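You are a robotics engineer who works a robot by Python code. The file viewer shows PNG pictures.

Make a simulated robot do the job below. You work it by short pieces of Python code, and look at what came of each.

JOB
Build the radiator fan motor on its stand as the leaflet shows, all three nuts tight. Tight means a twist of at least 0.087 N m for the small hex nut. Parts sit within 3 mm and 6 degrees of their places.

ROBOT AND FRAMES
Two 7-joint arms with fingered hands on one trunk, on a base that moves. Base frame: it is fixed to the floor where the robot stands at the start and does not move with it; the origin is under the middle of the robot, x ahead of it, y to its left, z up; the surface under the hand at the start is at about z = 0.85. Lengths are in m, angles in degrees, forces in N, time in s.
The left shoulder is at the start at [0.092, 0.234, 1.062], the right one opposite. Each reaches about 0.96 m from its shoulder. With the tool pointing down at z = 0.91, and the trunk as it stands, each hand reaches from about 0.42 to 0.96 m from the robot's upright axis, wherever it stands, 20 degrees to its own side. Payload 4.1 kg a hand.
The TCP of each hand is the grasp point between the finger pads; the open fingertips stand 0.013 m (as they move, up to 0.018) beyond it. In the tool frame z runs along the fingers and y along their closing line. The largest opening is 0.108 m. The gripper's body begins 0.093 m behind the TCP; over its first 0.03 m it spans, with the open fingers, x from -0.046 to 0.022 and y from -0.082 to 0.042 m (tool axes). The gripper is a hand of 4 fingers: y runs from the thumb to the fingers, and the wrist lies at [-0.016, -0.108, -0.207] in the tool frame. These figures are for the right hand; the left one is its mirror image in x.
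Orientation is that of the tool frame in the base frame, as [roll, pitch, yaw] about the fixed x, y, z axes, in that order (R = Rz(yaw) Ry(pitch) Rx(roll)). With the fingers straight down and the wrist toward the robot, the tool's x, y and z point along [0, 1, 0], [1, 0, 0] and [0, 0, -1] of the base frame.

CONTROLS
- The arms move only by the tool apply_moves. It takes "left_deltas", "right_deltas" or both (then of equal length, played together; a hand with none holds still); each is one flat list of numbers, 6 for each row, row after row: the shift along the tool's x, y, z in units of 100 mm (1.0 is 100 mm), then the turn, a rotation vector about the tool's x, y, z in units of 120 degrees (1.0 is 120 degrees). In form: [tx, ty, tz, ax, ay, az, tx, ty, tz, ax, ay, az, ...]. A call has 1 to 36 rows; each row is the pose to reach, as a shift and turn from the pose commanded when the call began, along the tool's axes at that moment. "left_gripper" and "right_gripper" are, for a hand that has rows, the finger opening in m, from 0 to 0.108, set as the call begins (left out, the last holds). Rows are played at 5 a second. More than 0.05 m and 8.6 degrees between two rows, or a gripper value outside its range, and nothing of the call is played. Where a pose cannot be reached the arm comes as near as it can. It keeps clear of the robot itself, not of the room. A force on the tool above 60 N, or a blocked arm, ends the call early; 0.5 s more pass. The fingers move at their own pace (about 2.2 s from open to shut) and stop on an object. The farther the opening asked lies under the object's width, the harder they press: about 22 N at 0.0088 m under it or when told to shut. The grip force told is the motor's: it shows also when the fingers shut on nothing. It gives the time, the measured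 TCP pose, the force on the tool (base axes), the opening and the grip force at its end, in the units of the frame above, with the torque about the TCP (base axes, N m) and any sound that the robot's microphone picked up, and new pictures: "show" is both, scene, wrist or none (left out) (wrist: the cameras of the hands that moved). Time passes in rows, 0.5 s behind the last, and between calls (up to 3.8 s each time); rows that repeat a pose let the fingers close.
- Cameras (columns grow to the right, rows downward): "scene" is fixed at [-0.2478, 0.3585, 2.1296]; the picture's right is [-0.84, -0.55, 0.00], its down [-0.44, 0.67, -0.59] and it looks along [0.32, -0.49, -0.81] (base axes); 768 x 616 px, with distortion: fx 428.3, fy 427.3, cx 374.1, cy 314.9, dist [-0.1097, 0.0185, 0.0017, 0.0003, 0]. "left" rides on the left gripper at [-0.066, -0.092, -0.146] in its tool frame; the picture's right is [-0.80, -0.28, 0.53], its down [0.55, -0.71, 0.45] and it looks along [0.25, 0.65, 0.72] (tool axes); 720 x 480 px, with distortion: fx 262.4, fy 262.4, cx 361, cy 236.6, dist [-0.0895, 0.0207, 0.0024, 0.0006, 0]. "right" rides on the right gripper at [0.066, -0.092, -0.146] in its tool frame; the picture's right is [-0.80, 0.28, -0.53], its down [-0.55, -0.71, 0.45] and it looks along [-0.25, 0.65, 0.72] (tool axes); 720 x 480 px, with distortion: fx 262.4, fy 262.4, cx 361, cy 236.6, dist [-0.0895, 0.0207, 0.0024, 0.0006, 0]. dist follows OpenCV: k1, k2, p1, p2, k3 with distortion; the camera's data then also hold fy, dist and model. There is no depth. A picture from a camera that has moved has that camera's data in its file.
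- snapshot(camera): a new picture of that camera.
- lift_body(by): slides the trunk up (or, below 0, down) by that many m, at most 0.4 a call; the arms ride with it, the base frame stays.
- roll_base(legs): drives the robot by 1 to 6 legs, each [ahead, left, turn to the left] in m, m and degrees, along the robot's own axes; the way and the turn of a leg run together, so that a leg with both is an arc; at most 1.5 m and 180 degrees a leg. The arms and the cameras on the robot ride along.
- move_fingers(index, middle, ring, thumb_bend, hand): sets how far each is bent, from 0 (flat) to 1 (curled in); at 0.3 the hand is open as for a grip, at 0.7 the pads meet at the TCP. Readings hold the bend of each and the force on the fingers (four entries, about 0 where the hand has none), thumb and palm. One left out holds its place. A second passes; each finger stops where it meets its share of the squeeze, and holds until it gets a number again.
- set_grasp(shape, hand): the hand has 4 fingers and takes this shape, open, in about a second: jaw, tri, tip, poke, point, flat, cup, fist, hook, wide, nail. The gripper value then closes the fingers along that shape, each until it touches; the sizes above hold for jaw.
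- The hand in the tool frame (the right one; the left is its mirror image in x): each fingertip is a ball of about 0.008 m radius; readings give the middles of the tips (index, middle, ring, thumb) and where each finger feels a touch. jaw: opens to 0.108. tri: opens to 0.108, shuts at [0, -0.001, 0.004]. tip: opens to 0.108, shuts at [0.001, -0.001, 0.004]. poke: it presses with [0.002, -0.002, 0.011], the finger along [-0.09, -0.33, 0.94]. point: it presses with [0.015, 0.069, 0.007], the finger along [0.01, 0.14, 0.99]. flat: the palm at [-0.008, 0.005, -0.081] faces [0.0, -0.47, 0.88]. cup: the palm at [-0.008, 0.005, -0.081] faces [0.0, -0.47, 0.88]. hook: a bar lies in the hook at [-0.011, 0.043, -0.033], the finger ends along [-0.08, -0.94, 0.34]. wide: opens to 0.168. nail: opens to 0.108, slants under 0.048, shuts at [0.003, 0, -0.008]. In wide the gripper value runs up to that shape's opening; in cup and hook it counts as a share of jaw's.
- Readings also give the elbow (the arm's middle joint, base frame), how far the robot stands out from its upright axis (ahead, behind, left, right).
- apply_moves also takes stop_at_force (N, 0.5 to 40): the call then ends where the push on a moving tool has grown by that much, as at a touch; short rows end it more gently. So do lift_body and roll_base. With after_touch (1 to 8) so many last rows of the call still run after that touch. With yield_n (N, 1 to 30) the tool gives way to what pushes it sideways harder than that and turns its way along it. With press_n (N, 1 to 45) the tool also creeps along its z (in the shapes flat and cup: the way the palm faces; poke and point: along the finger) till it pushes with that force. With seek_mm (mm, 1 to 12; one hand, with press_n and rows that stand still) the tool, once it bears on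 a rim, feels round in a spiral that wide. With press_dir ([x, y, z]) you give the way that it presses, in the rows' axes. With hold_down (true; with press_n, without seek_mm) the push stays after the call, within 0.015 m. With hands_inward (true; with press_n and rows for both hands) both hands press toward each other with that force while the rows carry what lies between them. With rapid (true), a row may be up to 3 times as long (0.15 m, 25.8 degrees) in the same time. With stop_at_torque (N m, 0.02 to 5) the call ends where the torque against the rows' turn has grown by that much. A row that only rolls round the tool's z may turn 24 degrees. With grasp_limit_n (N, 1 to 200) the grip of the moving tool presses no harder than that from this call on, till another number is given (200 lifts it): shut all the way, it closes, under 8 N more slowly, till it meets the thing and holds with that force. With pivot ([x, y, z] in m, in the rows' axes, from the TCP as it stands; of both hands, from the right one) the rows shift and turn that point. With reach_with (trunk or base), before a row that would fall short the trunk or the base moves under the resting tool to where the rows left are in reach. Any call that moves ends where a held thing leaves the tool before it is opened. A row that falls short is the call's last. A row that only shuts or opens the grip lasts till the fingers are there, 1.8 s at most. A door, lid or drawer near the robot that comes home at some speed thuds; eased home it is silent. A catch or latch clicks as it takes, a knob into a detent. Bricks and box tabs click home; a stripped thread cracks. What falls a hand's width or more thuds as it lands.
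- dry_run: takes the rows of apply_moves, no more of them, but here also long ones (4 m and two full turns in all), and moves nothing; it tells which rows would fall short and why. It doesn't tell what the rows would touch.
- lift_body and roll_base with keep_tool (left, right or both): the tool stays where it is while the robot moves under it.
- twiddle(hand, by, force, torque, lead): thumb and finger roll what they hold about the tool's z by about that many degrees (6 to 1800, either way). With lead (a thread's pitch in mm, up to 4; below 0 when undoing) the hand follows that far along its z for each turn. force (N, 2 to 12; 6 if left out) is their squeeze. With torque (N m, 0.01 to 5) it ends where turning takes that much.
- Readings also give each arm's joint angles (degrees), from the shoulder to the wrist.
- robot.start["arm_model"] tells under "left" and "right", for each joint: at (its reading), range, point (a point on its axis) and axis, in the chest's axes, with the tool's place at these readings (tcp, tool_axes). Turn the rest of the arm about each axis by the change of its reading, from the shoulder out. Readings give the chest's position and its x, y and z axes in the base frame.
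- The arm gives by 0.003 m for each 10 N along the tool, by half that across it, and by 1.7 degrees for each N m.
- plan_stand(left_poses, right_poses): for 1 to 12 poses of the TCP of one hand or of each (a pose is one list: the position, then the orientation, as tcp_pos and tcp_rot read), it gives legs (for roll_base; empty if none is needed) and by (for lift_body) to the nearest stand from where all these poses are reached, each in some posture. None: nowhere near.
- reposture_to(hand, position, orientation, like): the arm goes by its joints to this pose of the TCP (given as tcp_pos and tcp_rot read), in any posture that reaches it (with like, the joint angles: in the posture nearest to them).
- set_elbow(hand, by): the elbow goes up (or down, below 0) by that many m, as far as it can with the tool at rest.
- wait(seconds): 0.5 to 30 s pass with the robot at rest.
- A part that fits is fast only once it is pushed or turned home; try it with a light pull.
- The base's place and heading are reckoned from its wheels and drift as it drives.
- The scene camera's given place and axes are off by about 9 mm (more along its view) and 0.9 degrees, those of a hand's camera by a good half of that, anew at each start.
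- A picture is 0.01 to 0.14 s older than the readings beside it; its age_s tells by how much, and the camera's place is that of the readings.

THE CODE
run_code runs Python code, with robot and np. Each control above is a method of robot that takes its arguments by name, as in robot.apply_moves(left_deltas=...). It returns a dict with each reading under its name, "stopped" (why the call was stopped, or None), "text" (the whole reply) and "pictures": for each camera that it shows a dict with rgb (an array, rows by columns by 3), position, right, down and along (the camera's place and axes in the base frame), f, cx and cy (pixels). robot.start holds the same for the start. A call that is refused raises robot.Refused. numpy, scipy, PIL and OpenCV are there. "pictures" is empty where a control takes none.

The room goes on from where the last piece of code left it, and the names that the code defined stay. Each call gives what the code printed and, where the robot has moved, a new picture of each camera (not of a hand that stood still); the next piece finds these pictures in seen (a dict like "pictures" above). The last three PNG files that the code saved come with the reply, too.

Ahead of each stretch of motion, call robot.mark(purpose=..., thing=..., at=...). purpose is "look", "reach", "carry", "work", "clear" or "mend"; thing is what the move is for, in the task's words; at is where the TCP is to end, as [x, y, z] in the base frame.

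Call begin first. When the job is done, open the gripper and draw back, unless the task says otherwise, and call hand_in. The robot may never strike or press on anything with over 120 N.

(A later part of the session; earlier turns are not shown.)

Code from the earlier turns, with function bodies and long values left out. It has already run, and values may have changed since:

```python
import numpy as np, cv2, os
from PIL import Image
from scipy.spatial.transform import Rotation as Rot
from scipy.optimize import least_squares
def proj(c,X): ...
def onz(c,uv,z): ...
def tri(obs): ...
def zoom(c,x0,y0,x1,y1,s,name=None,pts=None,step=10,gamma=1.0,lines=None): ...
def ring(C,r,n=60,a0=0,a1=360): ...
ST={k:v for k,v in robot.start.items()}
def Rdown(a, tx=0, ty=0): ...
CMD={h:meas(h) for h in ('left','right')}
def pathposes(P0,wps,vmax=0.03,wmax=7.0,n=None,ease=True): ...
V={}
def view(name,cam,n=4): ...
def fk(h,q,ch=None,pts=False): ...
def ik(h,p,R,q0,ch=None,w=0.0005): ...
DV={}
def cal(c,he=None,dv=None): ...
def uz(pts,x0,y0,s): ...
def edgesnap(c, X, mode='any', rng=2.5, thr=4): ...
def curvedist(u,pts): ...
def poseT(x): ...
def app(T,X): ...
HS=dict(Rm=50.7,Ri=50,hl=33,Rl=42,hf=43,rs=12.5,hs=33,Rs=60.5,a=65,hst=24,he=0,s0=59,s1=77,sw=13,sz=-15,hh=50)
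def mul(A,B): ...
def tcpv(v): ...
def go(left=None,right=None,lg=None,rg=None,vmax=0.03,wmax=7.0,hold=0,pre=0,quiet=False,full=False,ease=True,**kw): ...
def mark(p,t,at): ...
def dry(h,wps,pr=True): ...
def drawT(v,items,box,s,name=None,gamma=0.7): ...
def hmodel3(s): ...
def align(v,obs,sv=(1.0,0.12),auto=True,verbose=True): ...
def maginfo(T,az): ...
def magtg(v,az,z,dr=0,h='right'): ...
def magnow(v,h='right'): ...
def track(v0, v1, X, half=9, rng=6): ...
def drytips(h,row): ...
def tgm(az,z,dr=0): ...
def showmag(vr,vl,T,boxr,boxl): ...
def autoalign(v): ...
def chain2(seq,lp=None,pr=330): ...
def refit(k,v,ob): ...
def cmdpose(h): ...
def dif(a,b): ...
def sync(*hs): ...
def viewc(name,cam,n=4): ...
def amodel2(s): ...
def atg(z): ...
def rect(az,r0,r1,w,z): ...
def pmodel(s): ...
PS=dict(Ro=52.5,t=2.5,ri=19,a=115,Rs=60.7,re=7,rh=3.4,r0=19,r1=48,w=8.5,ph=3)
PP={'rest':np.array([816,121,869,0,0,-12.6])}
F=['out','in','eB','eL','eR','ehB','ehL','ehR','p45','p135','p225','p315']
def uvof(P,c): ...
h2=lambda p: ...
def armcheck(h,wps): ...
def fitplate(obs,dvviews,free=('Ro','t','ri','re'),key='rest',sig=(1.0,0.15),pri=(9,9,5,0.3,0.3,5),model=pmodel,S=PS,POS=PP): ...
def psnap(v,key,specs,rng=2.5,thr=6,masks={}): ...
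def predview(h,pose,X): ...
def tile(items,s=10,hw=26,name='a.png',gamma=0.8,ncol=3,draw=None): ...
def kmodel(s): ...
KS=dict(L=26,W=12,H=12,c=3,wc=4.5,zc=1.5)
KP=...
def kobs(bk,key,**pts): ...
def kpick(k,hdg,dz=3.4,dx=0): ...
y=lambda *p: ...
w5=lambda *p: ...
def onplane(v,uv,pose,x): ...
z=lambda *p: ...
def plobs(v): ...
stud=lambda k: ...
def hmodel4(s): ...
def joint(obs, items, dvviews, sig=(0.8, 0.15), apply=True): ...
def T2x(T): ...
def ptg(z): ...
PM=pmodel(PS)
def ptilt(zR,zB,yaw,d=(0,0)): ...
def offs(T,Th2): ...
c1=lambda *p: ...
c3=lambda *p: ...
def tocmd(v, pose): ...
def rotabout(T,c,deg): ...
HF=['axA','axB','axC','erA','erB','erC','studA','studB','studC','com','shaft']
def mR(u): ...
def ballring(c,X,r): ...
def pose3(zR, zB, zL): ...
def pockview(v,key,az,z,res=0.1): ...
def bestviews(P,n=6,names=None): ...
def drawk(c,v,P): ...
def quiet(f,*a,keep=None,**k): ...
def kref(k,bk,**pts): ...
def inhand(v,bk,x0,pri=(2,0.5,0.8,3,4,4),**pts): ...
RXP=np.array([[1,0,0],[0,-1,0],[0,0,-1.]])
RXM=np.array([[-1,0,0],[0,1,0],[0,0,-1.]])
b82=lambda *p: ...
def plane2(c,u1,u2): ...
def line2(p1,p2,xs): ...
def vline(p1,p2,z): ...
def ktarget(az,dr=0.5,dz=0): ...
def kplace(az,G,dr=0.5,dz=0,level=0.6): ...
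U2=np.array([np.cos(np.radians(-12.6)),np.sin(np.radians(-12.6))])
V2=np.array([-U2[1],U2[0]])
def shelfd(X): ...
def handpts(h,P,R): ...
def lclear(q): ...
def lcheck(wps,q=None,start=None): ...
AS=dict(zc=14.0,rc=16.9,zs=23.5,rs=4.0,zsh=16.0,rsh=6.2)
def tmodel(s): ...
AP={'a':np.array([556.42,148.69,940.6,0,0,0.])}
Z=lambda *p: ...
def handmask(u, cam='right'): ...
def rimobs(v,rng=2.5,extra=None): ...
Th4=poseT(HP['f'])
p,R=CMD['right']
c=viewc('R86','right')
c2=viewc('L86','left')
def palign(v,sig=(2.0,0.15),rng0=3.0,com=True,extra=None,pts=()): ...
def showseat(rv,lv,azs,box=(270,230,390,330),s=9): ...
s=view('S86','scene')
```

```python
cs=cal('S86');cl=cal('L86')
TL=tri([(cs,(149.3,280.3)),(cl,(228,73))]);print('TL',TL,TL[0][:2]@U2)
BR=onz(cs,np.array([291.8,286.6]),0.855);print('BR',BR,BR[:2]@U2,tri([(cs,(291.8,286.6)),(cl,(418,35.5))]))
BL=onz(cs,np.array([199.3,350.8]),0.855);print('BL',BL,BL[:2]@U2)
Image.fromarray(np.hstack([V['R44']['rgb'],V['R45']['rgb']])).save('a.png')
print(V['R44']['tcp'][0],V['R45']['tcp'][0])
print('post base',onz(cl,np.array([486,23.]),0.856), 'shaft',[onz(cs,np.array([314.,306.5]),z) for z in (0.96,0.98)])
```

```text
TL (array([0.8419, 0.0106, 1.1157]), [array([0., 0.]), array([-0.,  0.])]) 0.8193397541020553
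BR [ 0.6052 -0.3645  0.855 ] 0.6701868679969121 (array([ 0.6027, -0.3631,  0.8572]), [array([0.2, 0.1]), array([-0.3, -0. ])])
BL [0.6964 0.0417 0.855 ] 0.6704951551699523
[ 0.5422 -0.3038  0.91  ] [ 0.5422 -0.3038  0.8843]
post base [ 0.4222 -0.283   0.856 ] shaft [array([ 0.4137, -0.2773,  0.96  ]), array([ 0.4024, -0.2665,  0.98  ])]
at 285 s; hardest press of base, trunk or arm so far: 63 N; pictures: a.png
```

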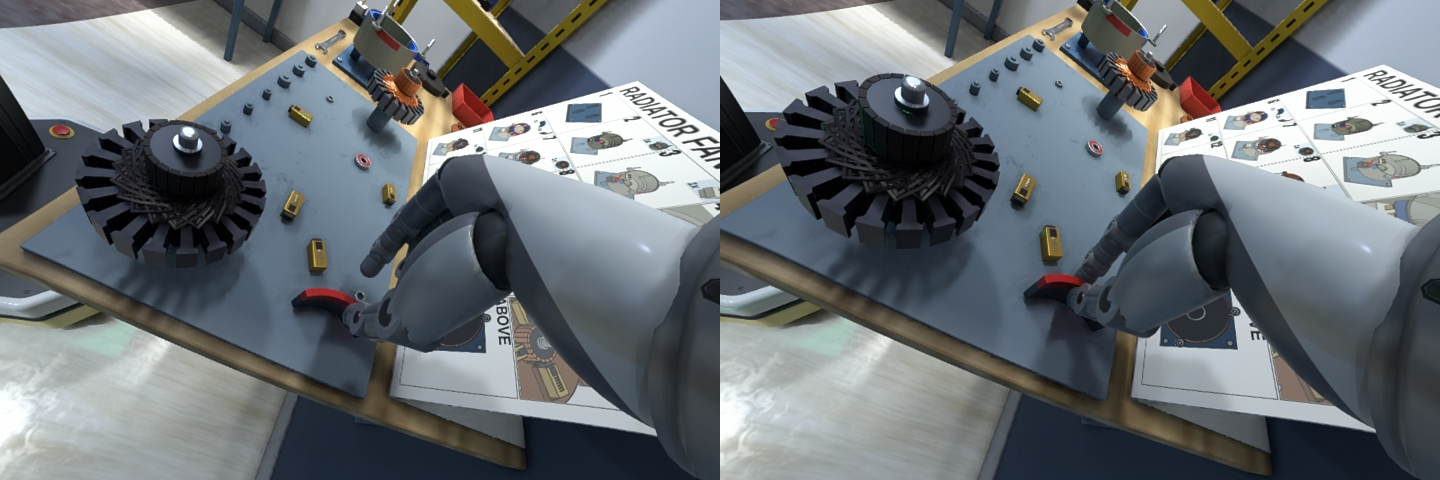

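```python
sh=tri([(cs,(314.,306.5)),(cal('R44'),(188,132)),(cal('R45'),(193,82))]);print(sh)
BA=sh[0]
Image.fromarray(np.hstack([zoom(cal(v),0,40,360,300,2,lines=[proj(cal(v),ring((BA[0],BA[1],z),r_,40)) for z,r_ in ((0.915,0.043),(0.902,0.043),(0.944,0.017))]) for v in ('R44','R45')])).save('a.png')
LN=np.array([-U2[0]*np.cos(np.radians(29.7)),-U2[1]*np.cos(np.radians(29.7)),np.sin(np.radians(29.7))]);LO=np.array([0.695,0.045,0.855])
def leafd(X):
    X=np.atleast_2d(X);v=X[:,:2]@V2;v0=LO[:2]@V2
    d=(X-LO)@LN;side=np.maximum(np.maximum(v-v0,(v0-0.42)-v),0);top=np.maximum(X[:,2]-1.116-d*LN[2],0)
    return np.minimum(np.sqrt(np.maximum(d,0)**2+side**2+top**2)+np.where((side==0)&(top==0),np.minimum(d,0),0),0.857-X[:,:2]@U2)
def burntd(X):
    X=np.atleast_2d(X);rr=np.linalg.norm(X[:,:2]-BA[:2],axis=1)
    cyl=lambda r0,zt:np.hypot(np.maximum(rr-r0,0),np.maximum(X[:,2]-zt,0))
    return np.minimum(np.minimum(cyl(0.044,0.922),cyl(0.018,0.945)),cyl(0.005,0.954))
def rhand(P,R,op=0.024):
    # points (centre, radius) of the right hand in the tip pinch
    y=op/2+0.008
    S=[((0,y,0.004),.009),((0.004,y+0.012,-0.025),.011),((0.008,y+0.017,-0.055),.012),((0.01,0.035,-0.09),.014),((0,-y,0.004),.010),((-0.004,-y-0.01,-0.025),.013),((-0.004,-0.05,-0.07),.02)]
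    S+=[((x,yy,z),.01) for x in (-0.01,-0.028) for yy,z in ((0.02,-0.036),(0.038,-0.045),(0.035,-0.09))]
    S+=[((x,yy,-0.12),.005) for x in (-0.046,0.022) for yy in (-0.082,0.042)]+[((0.07,-0.097,-0.155),.025)]
    return P+np.array([s[0] for s in S])@R.T,np.array([s[1] for s in S])
def rclear(q,op=0.024):
    P,RR,J,A=fk('right',q,pts=True);X,r_=rhand(P,RR,op)
    Xa=np.vstack([np.linspace(J[3],J[4],3),np.linspace(J[4],J[5],8),np.linspace(J[5],J[6],3)]);ra=np.r_[[0.08]*3,[0.075]*8,[0.07,0.06,0.05]]
    return (leafd(X)-r_).min(),(leafd(Xa)-ra).min(),min((burntd(X)-r_).min(),(burntd(Xa)-ra).min())
def rcheck(wps,q=None,start=None,op=0.024,every=False):
    q=np.array(ST['right_joint angles'],float) if q is None else q;m=np.full(3,9.)
    for p_,R_ in pathposes(start or CMD['right'],wps,0.03,7):
        q,e=ik('right',p_,R_,q);cl_=np.array(rclear(q,op));m=np.minimum(m,cl_)
        if every or e>0.5: print(np.round(p_,3),np.round(cl_,3),np.round(q),'err %.1f'%e)
    print('min clear: hand-leaflet %.3f arm-leaflet %.3f burnt %.3f'%tuple(m),np.round(q));return q
pk,Rk=kpick('br3',KP['br3'][5]+90-3,dz=1.5)
w3=[(np.array([0.57,0.08,1.01]),Rdown(130)),(np.array([0.525,-0.2,0.98]),Rdown(180)),(pk+[0.002,0.005,0.06],Rk),(pk+[0,0,0.022],Rk)]
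q=rcheck(w3+[(pk,Rk)]);dry('right',w3+[(pk,Rk)])
pk4,Rk4=kpick('br4',KP['br4'][5]-90-3,dz=1.5);rcheck([(pk4+[0,0,0.06],Rk4),(pk4,Rk4)],q,(pk+[0,0,0.06],Rk));
```

```text
(array([ 0.4192, -0.2809,  0.9524]), [array([-0.4, -0.1]), array([-1.6,  0.5]), array([-1.9, -0.5])])
min clear: hand-leaflet 0.049 arm-leaflet 0.049 burnt 0.007 [  91.   55. -111.   84.  -58.   93.   21.]
every row is in reach
min clear: hand-leaflet 0.089 arm-leaflet 0.067 burnt 0.009 [  90.   58. -111.   91.  -47.   81.   44.]
at 285 s; hardest press of base, trunk or arm so far: 63 N; pictures: scene, a.png
```

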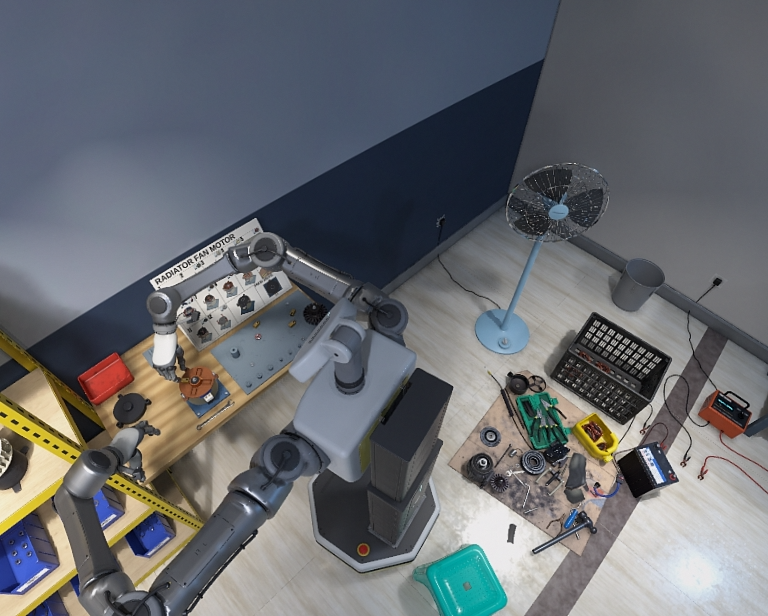

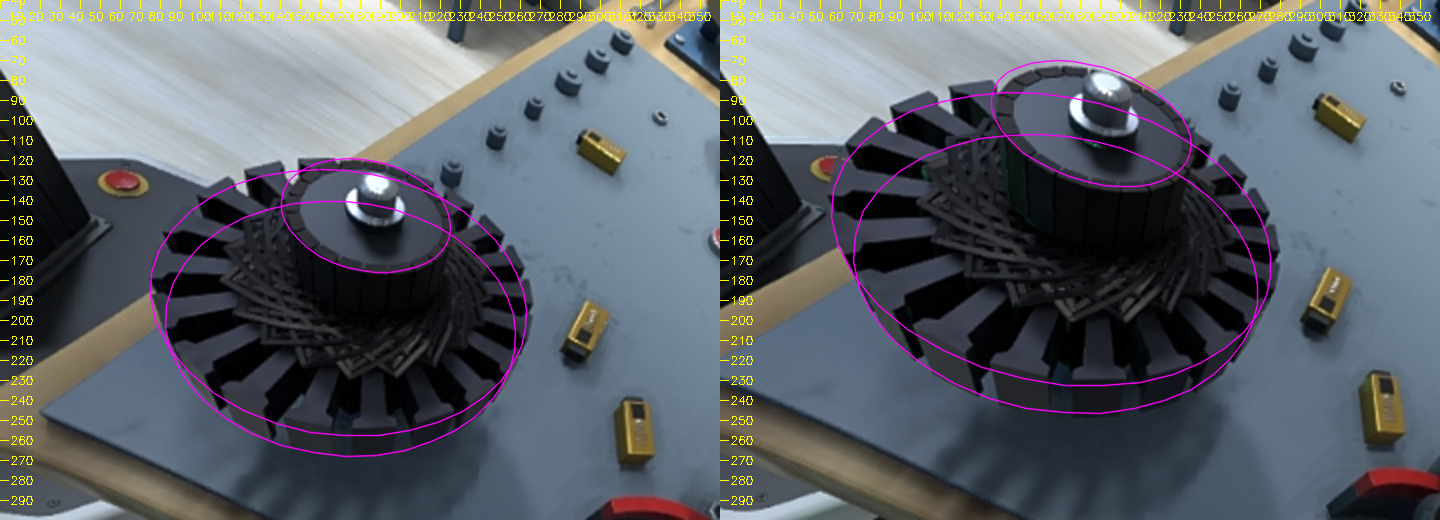

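```python
def kpick2(k,par,tx=-5,ty=0,dz=2.4,dx=0.0):
    T=poseT(KP[k]);R=Rdown(KP[k][5]+par*90-4,tx,ty);return app(T,[dx/1000,0,-dz/1000])-R@np.array([0.0018,-0.001,0.004]),R
pk,Rk=kpick2('br3',1);print(pk)
w3=[(np.array([0.57,0.08,1.01]),Rdown(130)),(np.array([0.525,-0.2,0.98]),Rdown(180,-3)),(pk+[0.004,0.005,0.065],Rk),(pk+[0.002,0,0.028],Rk)]
q=rcheck(w3+[(pk,Rk)]);dry('right',w3+[(pk,Rk)])
mark('reach','brush 2',pk)
r=go(right=w3,vmax=0.04,wmax=8,full=True)
c=viewc('R87','right')
bk=tile([('R87',KP['br3'][:3]/1000)],s=14,hw=32,name='a.png',ncol=1);tile([('R87',KP['br3'][:3]/1000)],s=8,hw=32,name='b.png',ncol=1,draw=drawk);
```

```text
[ 0.5182 -0.2644  0.8694]
min clear: hand-leaflet 0.033 arm-leaflet 0.028 burnt 0.012 [  90.   52. -111.   79.  -56.   97.   20.]
every row is in reach
t 288.5 stopped: None
  > right joints allow a turn about the tool's z of: [150.0, -190.0]
  > hardest press of base, trunk or arm so far: 63 N
  > stops so far: 1
right [0.5199, -0.2642, 0.8987] [175.1, 0.0, -76.9] F [0.2, 1.4, -0.2] T [0.01, -0.01, -0.02] open 0.0223 grip 0.0
   tips [[0.0, 0.02, 0.0045], [-0.0094, -0.0036, -0.0526], [-0.0269, -0.0082, -0.06], [-0.0009, -0.021, 0.0041]] ff [0.0, 0.1, 0.1, 0.0, 0.1, 0.0] bend [0.6, 0.93, 0.95, 0.62] 
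   q [92.3, 54.5, -109.8, 81.5, -54.9, 99.8, 21.4] elbow [0.415, -0.43, 1.232]
   meas-cmd mm [-0.3  0.2  1.3] deg [ 0.02 -0.1  -0.05] meanF None touch None
at 288 s; hardest press of base, trunk or arm so far: 63 N; pictures: scene, right, a.png, b.png
```

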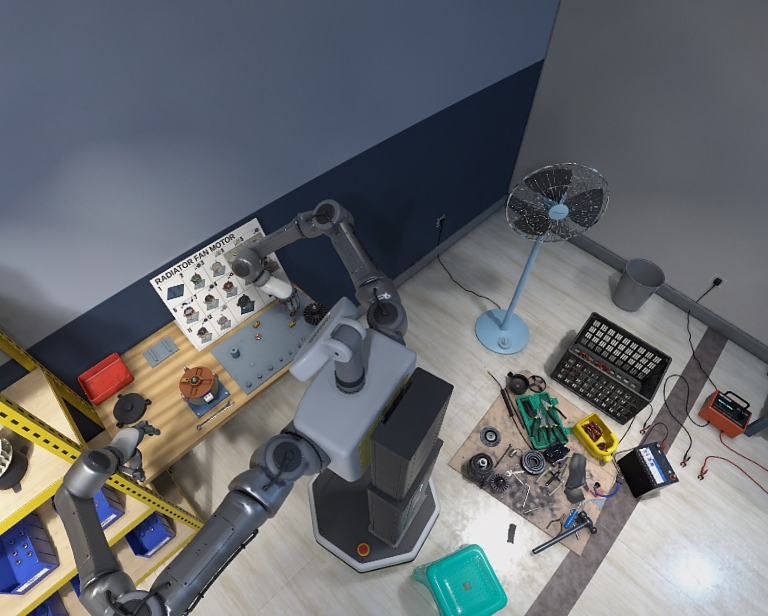

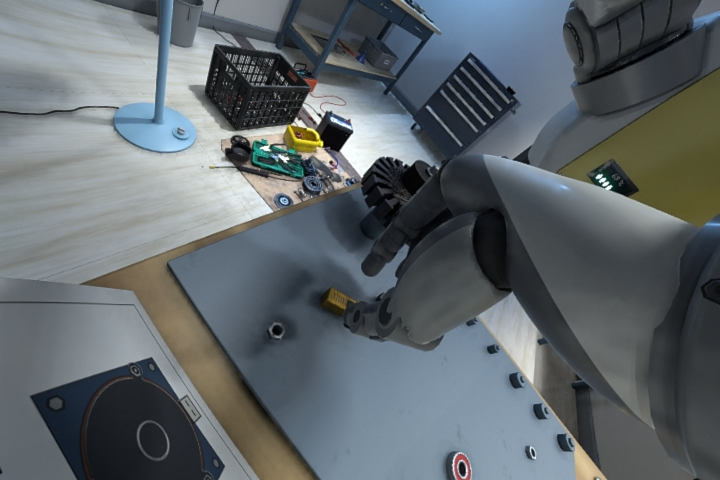

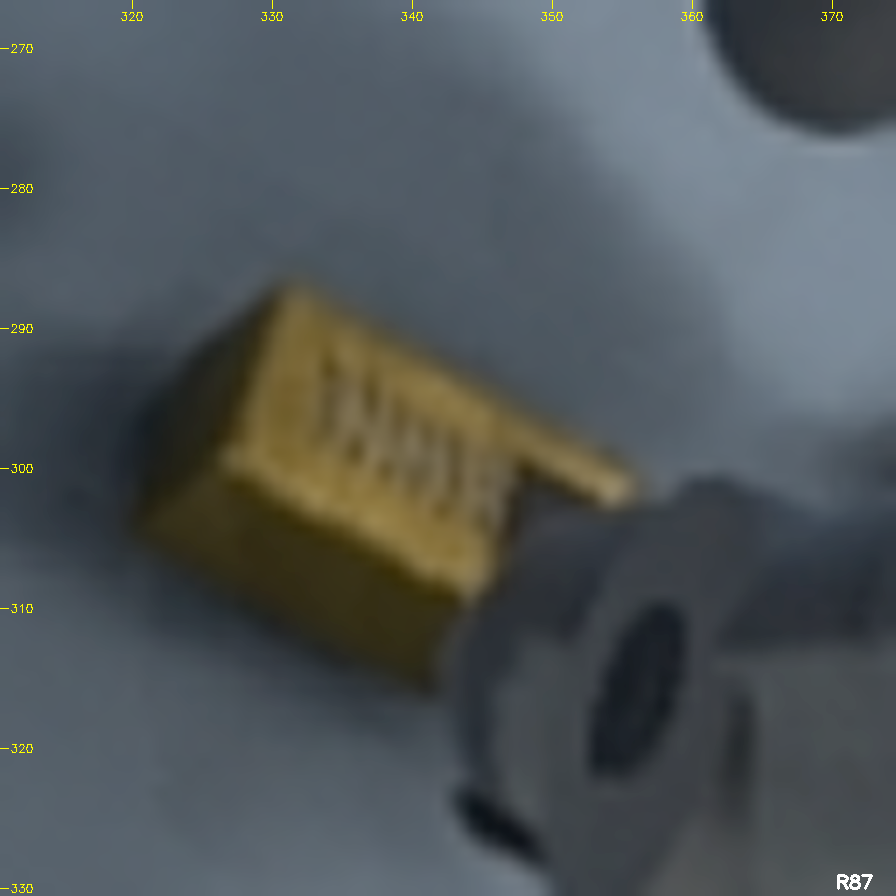

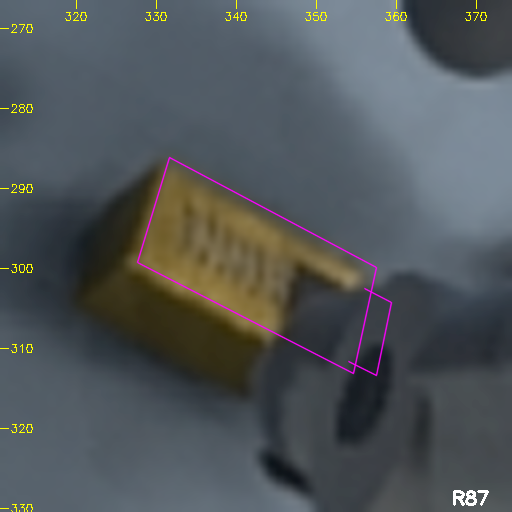

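```python
kref('br3',bk,BL=(286,272),BR=(220,463),FL=(643,475),BRb=(130,532))
def pickk(k,par,tx=-5,ty=0,lift=(0,0,0.03),nm='brush',to=None):
    pk,Rk=kpick2(k,par,tx,ty);print(pk)
    r=go(right=[(pk+[0,0,0.012],Rk),(pk,Rk)],vmax=0.005,stop_at_force=2.5)
    sync('right');print('short by',(CMD['right'][0]-pk)*1000)
    if np.linalg.norm(CMD['right'][0]-pk)>0.003: return
    r=go(right=[CMD['right']],rg=0.0,hold=2,grasp_limit_n=7,full=True)
    mark('carry',nm,to)
    p,R=CMD['right'];r=go(right=[(p+lift,R)],vmax=0.01,full=True)
pickk('br3',1,lift=np.array([0.003,0,0.035]),nm='brush 2',to=[0.574,0.121,0.955])
c=viewc('R88','right');zoom(c,325,250,397,322,12,'a.png',gamma=0.7);
```

```text
br3 [ 520.   -266.52  867.64    0.01   -0.01  106.31] +- [0.32 0.16 0.39 0.02 0.02 0.65]
shift [ 0.74 -0.52 -0.06 -0.    0.   -0.84]
[ 0.519  -0.2649  0.8693]
t 290.6 stopped: stopped in row 7 (right hand): the force on the tool changed by as much as was asked; the commanded pose now lies on the row's line, as far along as the tool got
  > right joints allow a turn about the tool's z of: [150.0, -190.0]
  > hardest press of base, trunk or arm so far: 63 N
  > stops so far: 1
  > stopped in row 7 (right hand): the force on the tool changed by as much as was asked; the commanded pose now lies on the row's line, as far along as the tool got
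right [0.5189, -0.2639, 0.8716] [175.0, -0.1, -77.4] F [-0.3, 0.4, -1.1] T [0.0, 0.01, 0.01] open 0.0226 grip 0.0
   meas-cmd mm [0. 0. 0.] deg [0. 0. 0.] meanF None touch None
short by [-0.1097 -0.0962  1.8088]
t 292.5 stopped: None
  > right joints allow a turn about the tool's z of: [150.0, -190.0]
  > hardest press of base, trunk or arm so far: 63 N
  > stops so far: 1
right [0.5189, -0.2639, 0.8717] [175.0, -0.1, -77.4] F [0.4, -0.2, -0.1] T [-0.01, 0.01, 0.0] open 0.007 grip 6.8
   tips [[0.0002, 0.0113, 0.0045], [-0.0086, -0.0029, -0.0592], [-0.0272, -0.0072, -0.0681], [0.001, -0.0125, 0.0029]] ff [6.4, 0.0, 0.0, 0.0, 6.5, 0.0] bend [0.66, 0.99, 1.0, 0.67] 
   q [89.9, 53.3, -110.0, 80.5, -55.8, 97.7, 21.5] elbow [0.4218, -0.4288, 1.2182]
   meas-cmd mm [0.  1.1 0.6] deg [-0.09 -0.02  0.29] meanF [0.02, 0.04, 0.15] touch [[0.0008, 0.0068, 0.0051], None, None, [0.0009, -0.0061, 0.0038]]
t 294.1 stopped: None
  > right joints allow a turn about the tool's z of: [150.0, -190.0]
  > hardest press of base, trunk or arm so far: 63 N
  > stops so far: 1
right [0.5218, -0.2655, 0.9062] [175.0, -0.1, -77.4] F [0.0, -0.1, -0.3] T [-0.02, 0.0, -0.01] open 0.007 grip 7.3
   tips [[0.0002, 0.0113, 0.0045], [-0.0095, -0.0019, -0.0636], [-0.0266, -0.0042, -0.0706], [0.001, -0.0125, 0.0029]] ff [6.6, 0.1, 0.0, 0.0, 6.5, 0.1] bend [0.66, 1.0, 1.0, 0.67] 
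   q [92.5, 54.8, -108.9, 81.4, -54.7, 100.8, 22.0] elbow [0.4133, -0.4297, 1.2332]
   meas-cmd mm [-0.1 -0.5  0.1] deg [-0.09 -0.02  0.29] meanF None touch [[0.0012, 0.0068, 0.0052], None, None, [0.001, -0.0059, 0.0046]]
at 294 s; hardest press of base, trunk or arm so far: 63 N; pictures: scene, right, a.png
```

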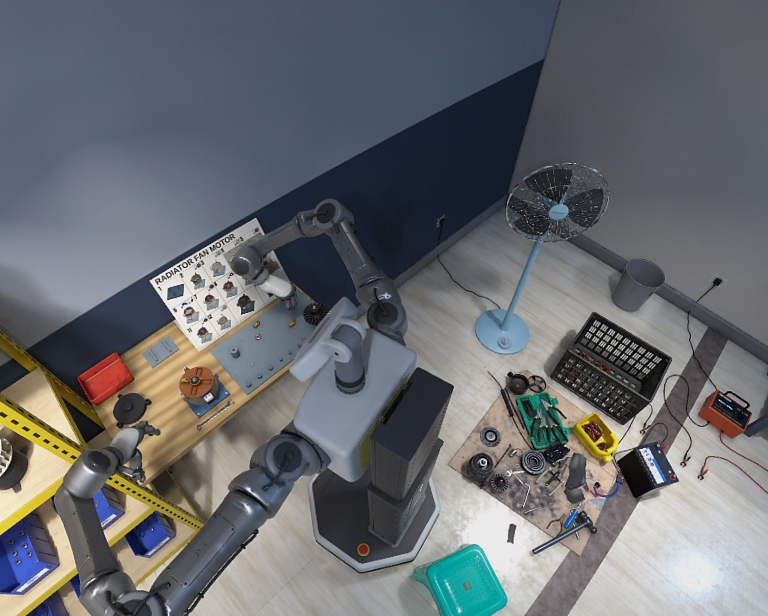

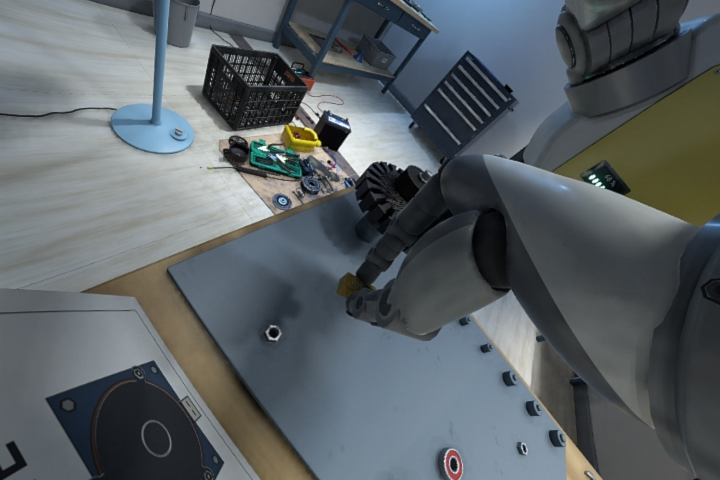

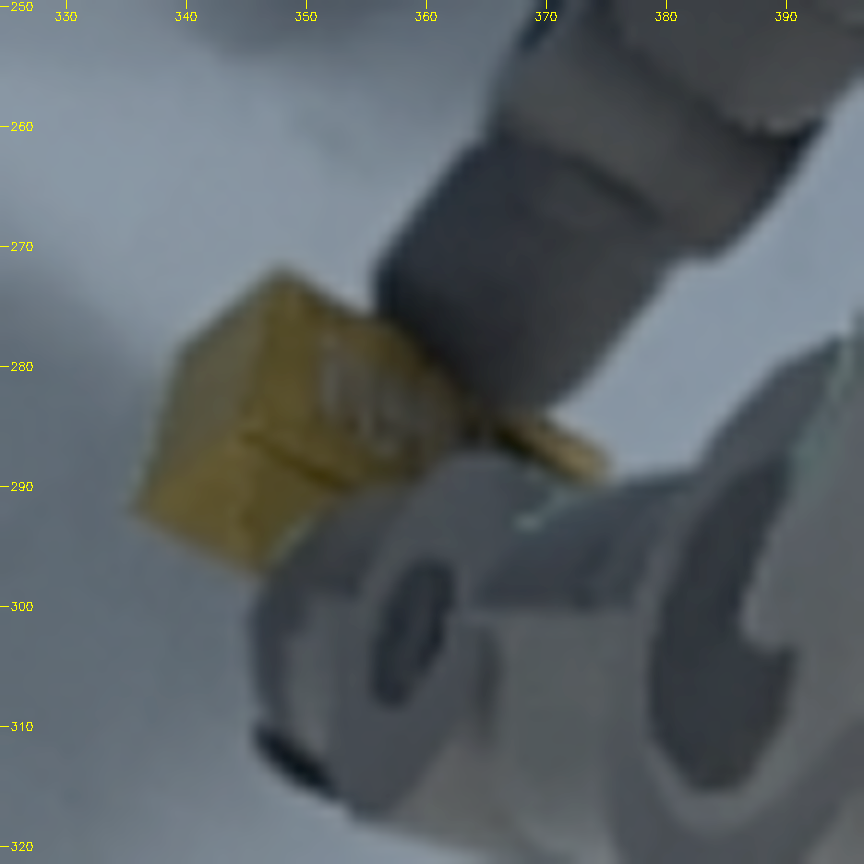

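```python
bz=lambda v:(lambda *p:(v,uz(np.array(p,float).reshape(-1,2),325,250,12)))
G2=inhand('R88',bz('R88'),(np.array([0.002,-0.0003,0.0032]),Rot.from_rotvec([0,0,np.radians(-4)]).as_matrix()@RXM),pri=(2,0.5,0.8,5,4,4),BL=(281,263),BR=(238,435),FL=(613,462),BRb=(131,512),BLb=(177,352));print(G2[0]*1000)
pp,Rp,h=kplace(315,G2,dr=0.6,level=0.8);print(pp,h,np.round(Rp[:,2],3))
wr=[(np.array([0.535,-0.2,0.97]),Rdown(195,-4)),(np.array([0.565,0.04,1.0]),Rdown(205,-3)),(pp+[0,-0.006,0.04],Rp),(pp+[0,0,0.014],Rp)]
rcheck(wr);dry('right',wr+[(pp,Rp)])
```

```text
res [ 0.2  0.3 -0.1 -0.1  0.  -0.1 -0.1  0.1  0.1 -0.2] d [ 0.83 -0.03  0.08  6.1   0.6   0.59]
[ 2.8299 -0.3256  3.2833]
[0.573  0.1227 0.9557] -150.6468196996442 [-0.079 -0.034 -0.996]
[0.571 0.094 0.999] [0.128 0.163 0.294] [ 115.   -2. -146.   34.   -6.  114.    4.] err 1.4
[0.573 0.113 0.997] [0.138 0.172 0.293] [ 114.   -4. -146.   30.   -5.  114.    4.] err 6.3
[0.573 0.12  0.989] [0.139 0.175 0.288] [ 113.   -5. -146.   29.   -5.  114.    4.] err 7.8
[0.573 0.123 0.97 ] [0.131 0.174 0.274] [ 111.   -6. -146.   26.   -6.  114.    4.] err 7.3
min clear: hand-leaflet 0.056 arm-leaflet 0.051 burnt 0.032 [ 111.   -6. -146.   26.   -6.  114.    4.]
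right hand would fall short: row 3, 4, 5 (row 3: joint 3, 6 at its end (1 is at the shoulder); short by 0.02 m and 1.0 degrees; no clear posture reaches the last pose from here; it does with the base 0.1 m ahead and 0.0 to the left; it does with the tool turned by [7.0, -13.0, 0.0] degrees about the base axes; with reach_with the robot looks for a place from which the rows are in reach)
at 294 s; hardest press of base, trunk or arm so far: 63 N; pictures: scene
```

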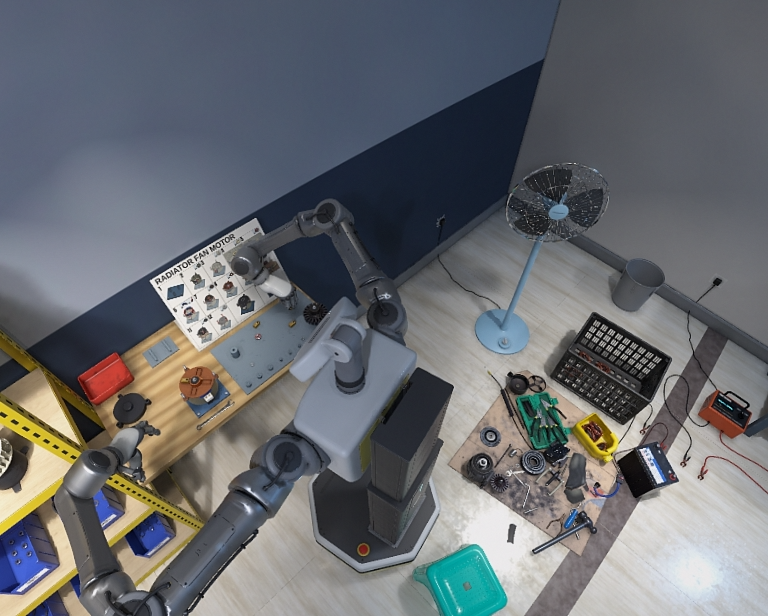

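```python
pp,Rp,h=kplace(225,G2,dr=0.6,level=0.8);print(pp,h,np.round(Rp[:,2],3))
wr=[(np.array([0.53,-0.2,0.97]),Rdown(185,-4)),(np.array([0.53,0.04,1.005]),Rdown(135,-4)),(pp+[0,-0.006,0.042],Rp),(pp+[0,0,0.014],Rp)]
rcheck(wr);dry('right',wr+[(pp,Rp)])
mark('carry','brush 2',pp)
r=go(right=wr,vmax=0.035,wmax=7,full=True)
c=viewc('R89','right');c2=viewc('L89','left');DV['L89']=DV['L86'].copy()
palign('R89')
def showk(rv,lv,G,box=(300,215,450,365),seated=()):
    T=poseT(PP['in']);it=[(pmodel,PS,T,F),(hmodel4,HS,Th4,HF[:9]),(tmodel,AS,poseT(AP['a']),['com'])]+([(kmodel,KS,mul(tcpv(rv),G),['top','carb'])] if G is not None else [])
    drawT(rv,it,box,7,'a.png',gamma=0.7)
    u=proj(cal(lv),T[0]);drawT(lv,it,(u[0]-55,u[1]-50,u[0]+55,u[1]+40),9,'b.png')
showk('R89','L89',G2)
```

```text
[0.5308 0.1317 0.9557] 119.35262255864951 [-0.034  0.078 -0.996]
min clear: hand-leaflet 0.057 arm-leaflet 0.049 burnt 0.032 [ 101.   30. -104.   79.  -22.   50.   96.]
every row is in reach
t 297.7 stopped: None
  > right joints allow a turn about the tool's z of: [100.0, -310.0]
  > hardest press of base, trunk or arm so far: 63 N
  > stops so far: 1
right [0.5304, 0.13, 0.9704] [175.0, 0.1, -150.5] F [-0.6, -0.3, 0.1] T [-0.01, -0.04, 0.02] open 0.007 grip 7.1
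   tips [[0.0002, 0.0113, 0.0045], [-0.0095, -0.0019, -0.0636], [-0.0266, -0.0042, -0.0706], [0.001, -0.0125, 0.0029]] ff [6.4, 0.0, 0.0, 0.1, 6.4, 0.0] bend [0.66, 1.0, 1.0, 0.67] 
   q [100.8, 30.6, -103.3, 80.4, -23.3, 50.0, 97.0] elbow [0.4679, -0.2703, 1.2519]
   meas-cmd mm [-0.4 -1.7  0.7] deg [-0.07  0.4   0.19] meanF None touch [[0.0016, 0.0058, 0.0046], None, None, [0.0002, -0.0063, 0.0037]]
  n 24 rms 0.13 med 0.10;R89 [-0.5   0.32 -1.09 -0.    0.06  0.  ]
at 298 s; hardest press of base, trunk or arm so far: 63 N; pictures: scene, right, a.png, b.png
```

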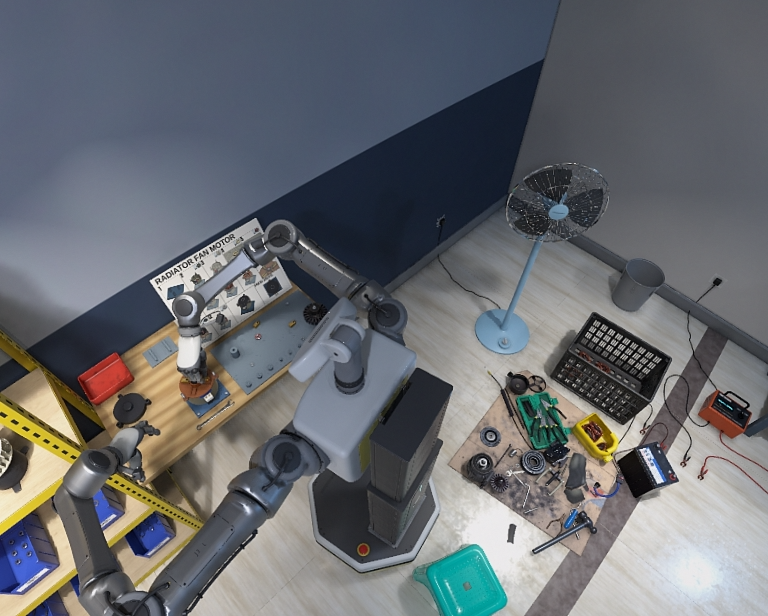

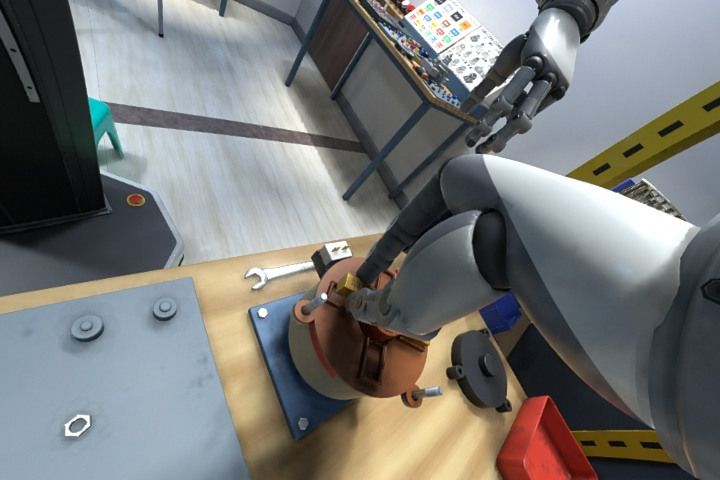

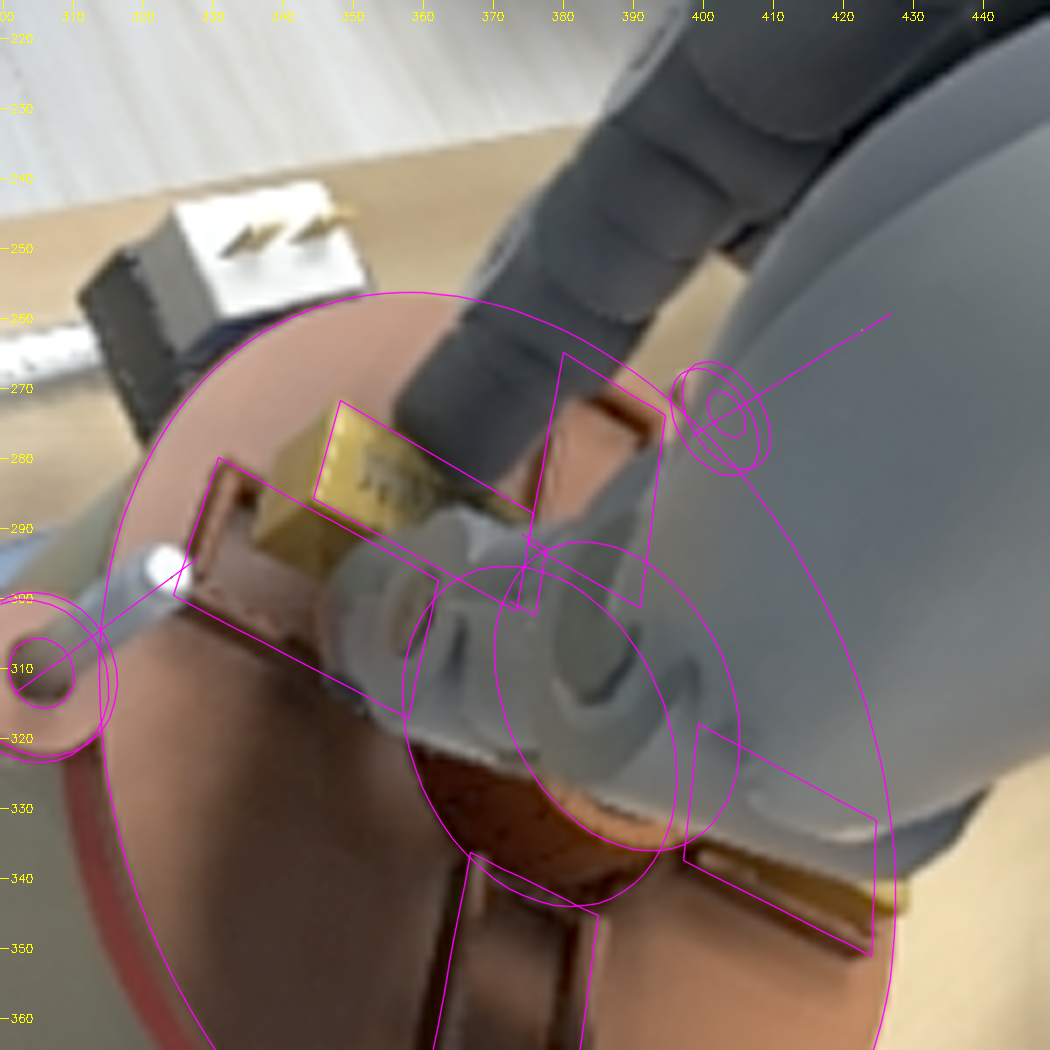

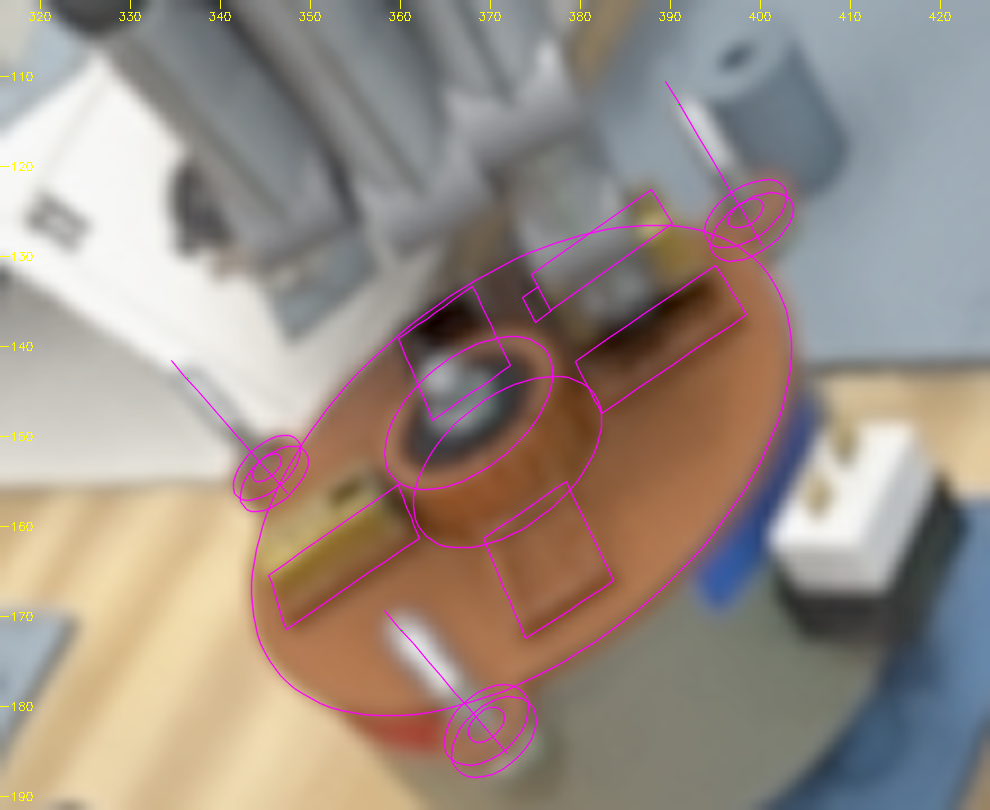

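```python
def placek(az,G,v,nm,away,dr=0.6):
    pp,Rp,h=kplace(az,G,dr=dr,level=0.8);pc,Rc_=tocmd(v,(pp,Rp));print(pc,h)
    r=go(right=[(pc+[0,0,0.007],Rc_),(pc+[0,0,0.0003],Rc_)],vmax=0.003,stop_at_force=3,full=True)
    sync('right');d=(CMD['right'][0]-pc)*1000;print('above final',d)
    if d[2]>3: return False
    p,R=CMD['right'];mark('clear',nm,p+away)
    r=go(right=[(p+[0,0,0.012],R),(p+away,R)],rg=0.024,pre=2,vmax=0.012);return True
ok=placek(225,G2,'R89','brush 2',np.array([0.0,-0.003,0.032]))
c=viewc('R90','right');c2=viewc('L90','left');DV['L90']=DV['L86'].copy();palign('R90')
showseat('R90','L90',[45,225],box=(295,255,435,365),s=8)
```

```text
[0.5313 0.1314 0.9568] 119.35262255864951
t 299.5 stopped: None
  > right joints allow a turn about the tool's z of: [90.0, -310.0]
  > hardest press of base, trunk or arm so far: 63 N
  > stops so far: 1
right [0.5312, 0.1313, 0.9578] [175.0, 0.2, -150.5] F [-1.1, 1.0, 0.1] T [0.01, -0.01, -0.01] open 0.0073 grip 7.0
   tips [[0.0002, 0.0113, 0.0045], [-0.0095, -0.0019, -0.0636], [-0.0266, -0.0042, -0.0706], [0.001, -0.0125, 0.0029]] ff [6.8, 0.0, 0.0, 0.1, 6.1, 0.1] bend [0.66, 1.0, 1.0, 0.67] 
   q [99.7, 30.1, -103.6, 80.1, -23.7, 49.4, 96.4] elbow [0.4684, -0.2673, 1.2437]
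   meas-cmd mm [-0.1 -0.1  0.7] deg [-0.03  0.38  0.2 ] meanF None touch [[0.001, 0.0061, 0.0035], None, None, [0.001, -0.0055, 0.0038]]
above final [0.0299 0.0817 0.3443]
t 302.2 stopped: None
  > right joints allow a turn about the tool's z of: [100.0, -310.0]
  > hardest press of base, trunk or arm so far: 63 N
  > stops so far: 1
right [0.5321, 0.1293, 0.9883] [175.0, 0.2, -150.5] F [-0.5, 0.5, 0.4] T [-0.02, -0.01, -0.01] open 0.024 grip 0.1
   meas-cmd mm [ 0.8  0.8 -0.8] deg [-0.01  0.38  0.2 ] meanF None touch None
  n 28 rms 0.35 med 0.10;R90 [ 0.99  0.82 -1.48  0.    0.03  0.  ]
at 302 s; hardest press of base, trunk or arm so far: 63 N; pictures: scene, right, a.png, b.png
```

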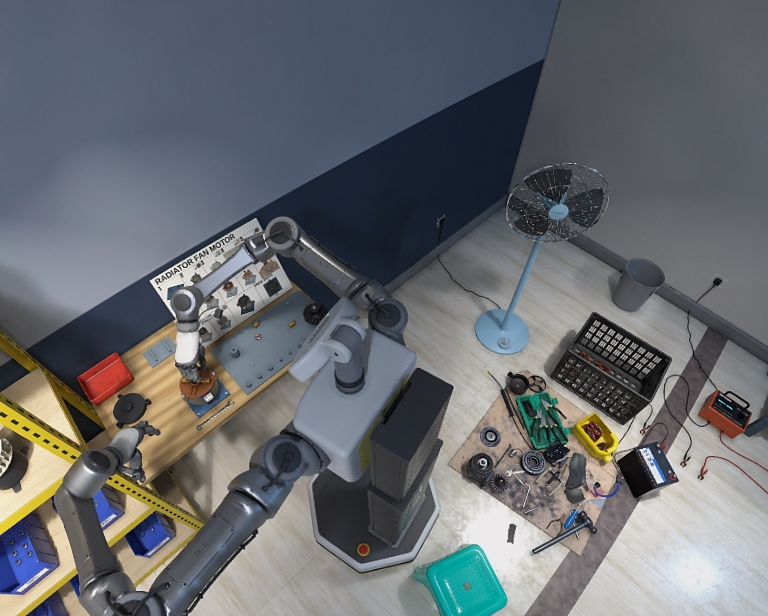

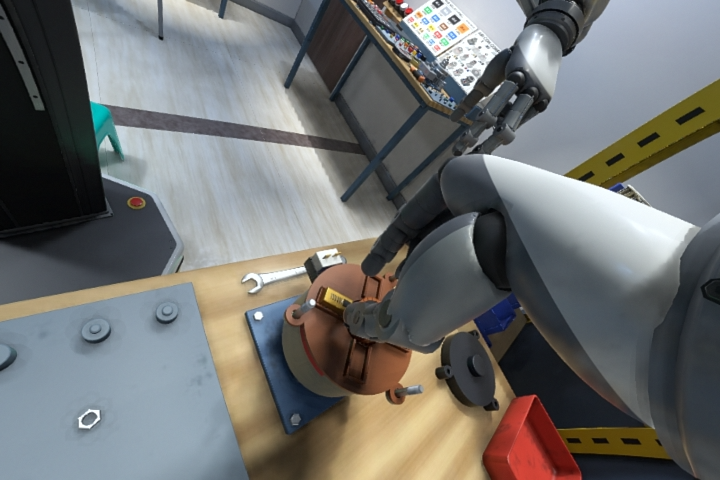

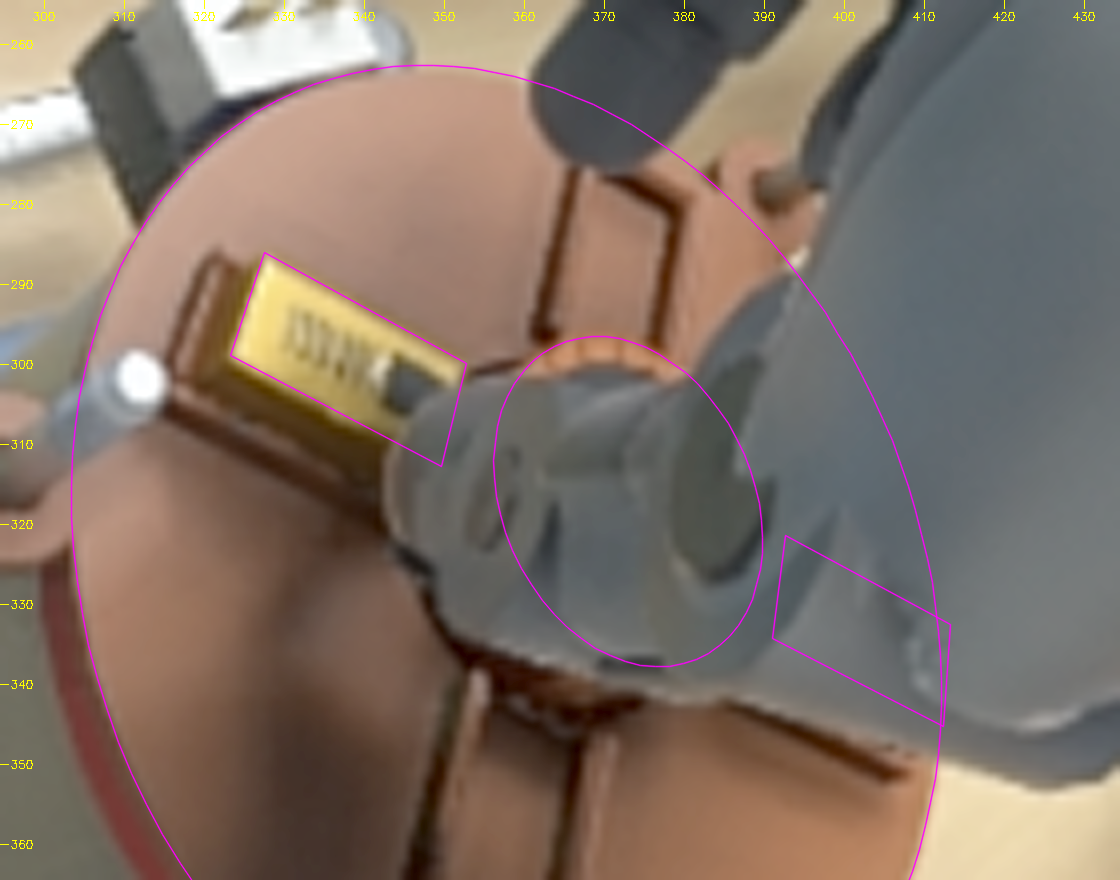

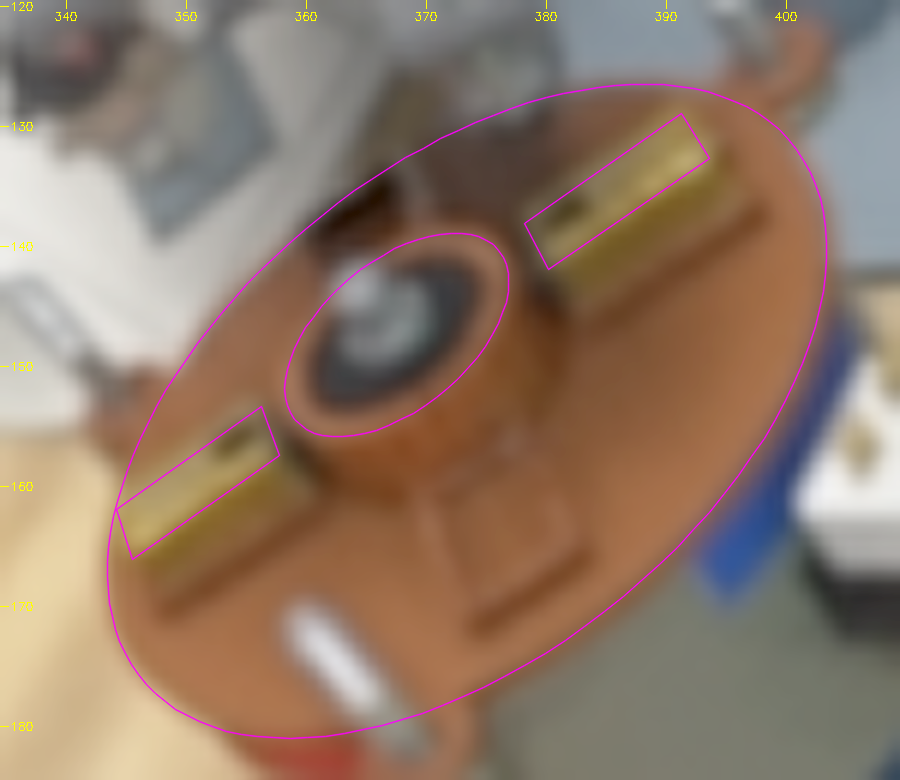

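```python
pk,Rk=kpick2('br4',-1);print(pk)
w4=[(np.array([0.52,0.03,1.0]),Rdown(132,-5)),(np.array([0.495,-0.18,0.97]),Rdown(165,-5)),(pk+[0.003,0.003,0.06],Rk),(pk+[0.002,0.001,0.028],Rk)]
Gx=(np.array([0.0028,-0.0003,0.003]),Rot.from_rotvec([np.radians(5),0,np.radians(-4)]).as_matrix()@RXP)
pp,Rp,h=kplace(315,Gx,level=0.8);print(pp,h)
wc=[(pk,Rk),(pk+[0.003,0.002,0.05],Rk),(np.array([0.49,-0.17,0.99]),Rdown(215,-4)),(np.array([0.50,-0.10,1.0]),Rdown(275,-4)),(np.array([0.53,-0.02,1.005]),Rdown(335,-4)),(np.array([0.565,0.08,1.0]),Rdown(22,-4)),(pp+[0,0,0.035],Rp),(pp,Rp)]
pk2,Rk2=kpick2('br2',1);Gy=(Gx[0],Rot.from_rotvec([np.radians(5),0,np.radians(-4)]).as_matrix()@RXM);pp2,Rp2,h2=kplace(135,Gy,level=0.8);print(pk2,pp2,h2)
wd=[(pp+[0,0,0.04],Rp),(pk2+[0,0,0.07],Rk2),(pk2,Rk2),(pk2+[-0.02,0,0.12],Rk2),(pp2+[0,0,0.045],Rp2),(pp2,Rp2)]
q=rcheck(w4+wc[:1]);q=rcheck(wc[1:],q,wc[0]);q=rcheck(wd,q,wc[-1])
dry('right',w4+wc+wd)
```

```text
[ 0.4881 -0.2218  0.869 ]
[0.5758 0.118  0.9554] 28.720159484684366
[ 0.5976 -0.152   0.8688] [0.5399 0.1739 0.9554] 28.72015948468432
min clear: hand-leaflet 0.083 arm-leaflet 0.045 burnt 0.013 [  86.   57. -107.   87.  -45.   87.   43.]
min clear: hand-leaflet 0.090 arm-leaflet 0.053 burnt 0.019 [ 104.   31.  -91.   98. -115.   54. -106.]
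min clear: hand-leaflet 0.025 arm-leaflet 0.152 burnt 0.087 [ 106.   23.  -89.   96. -116.   59. -101.]
every row is in reach
at 302 s; hardest press of base, trunk or arm so far: 63 N; pictures: scene
```

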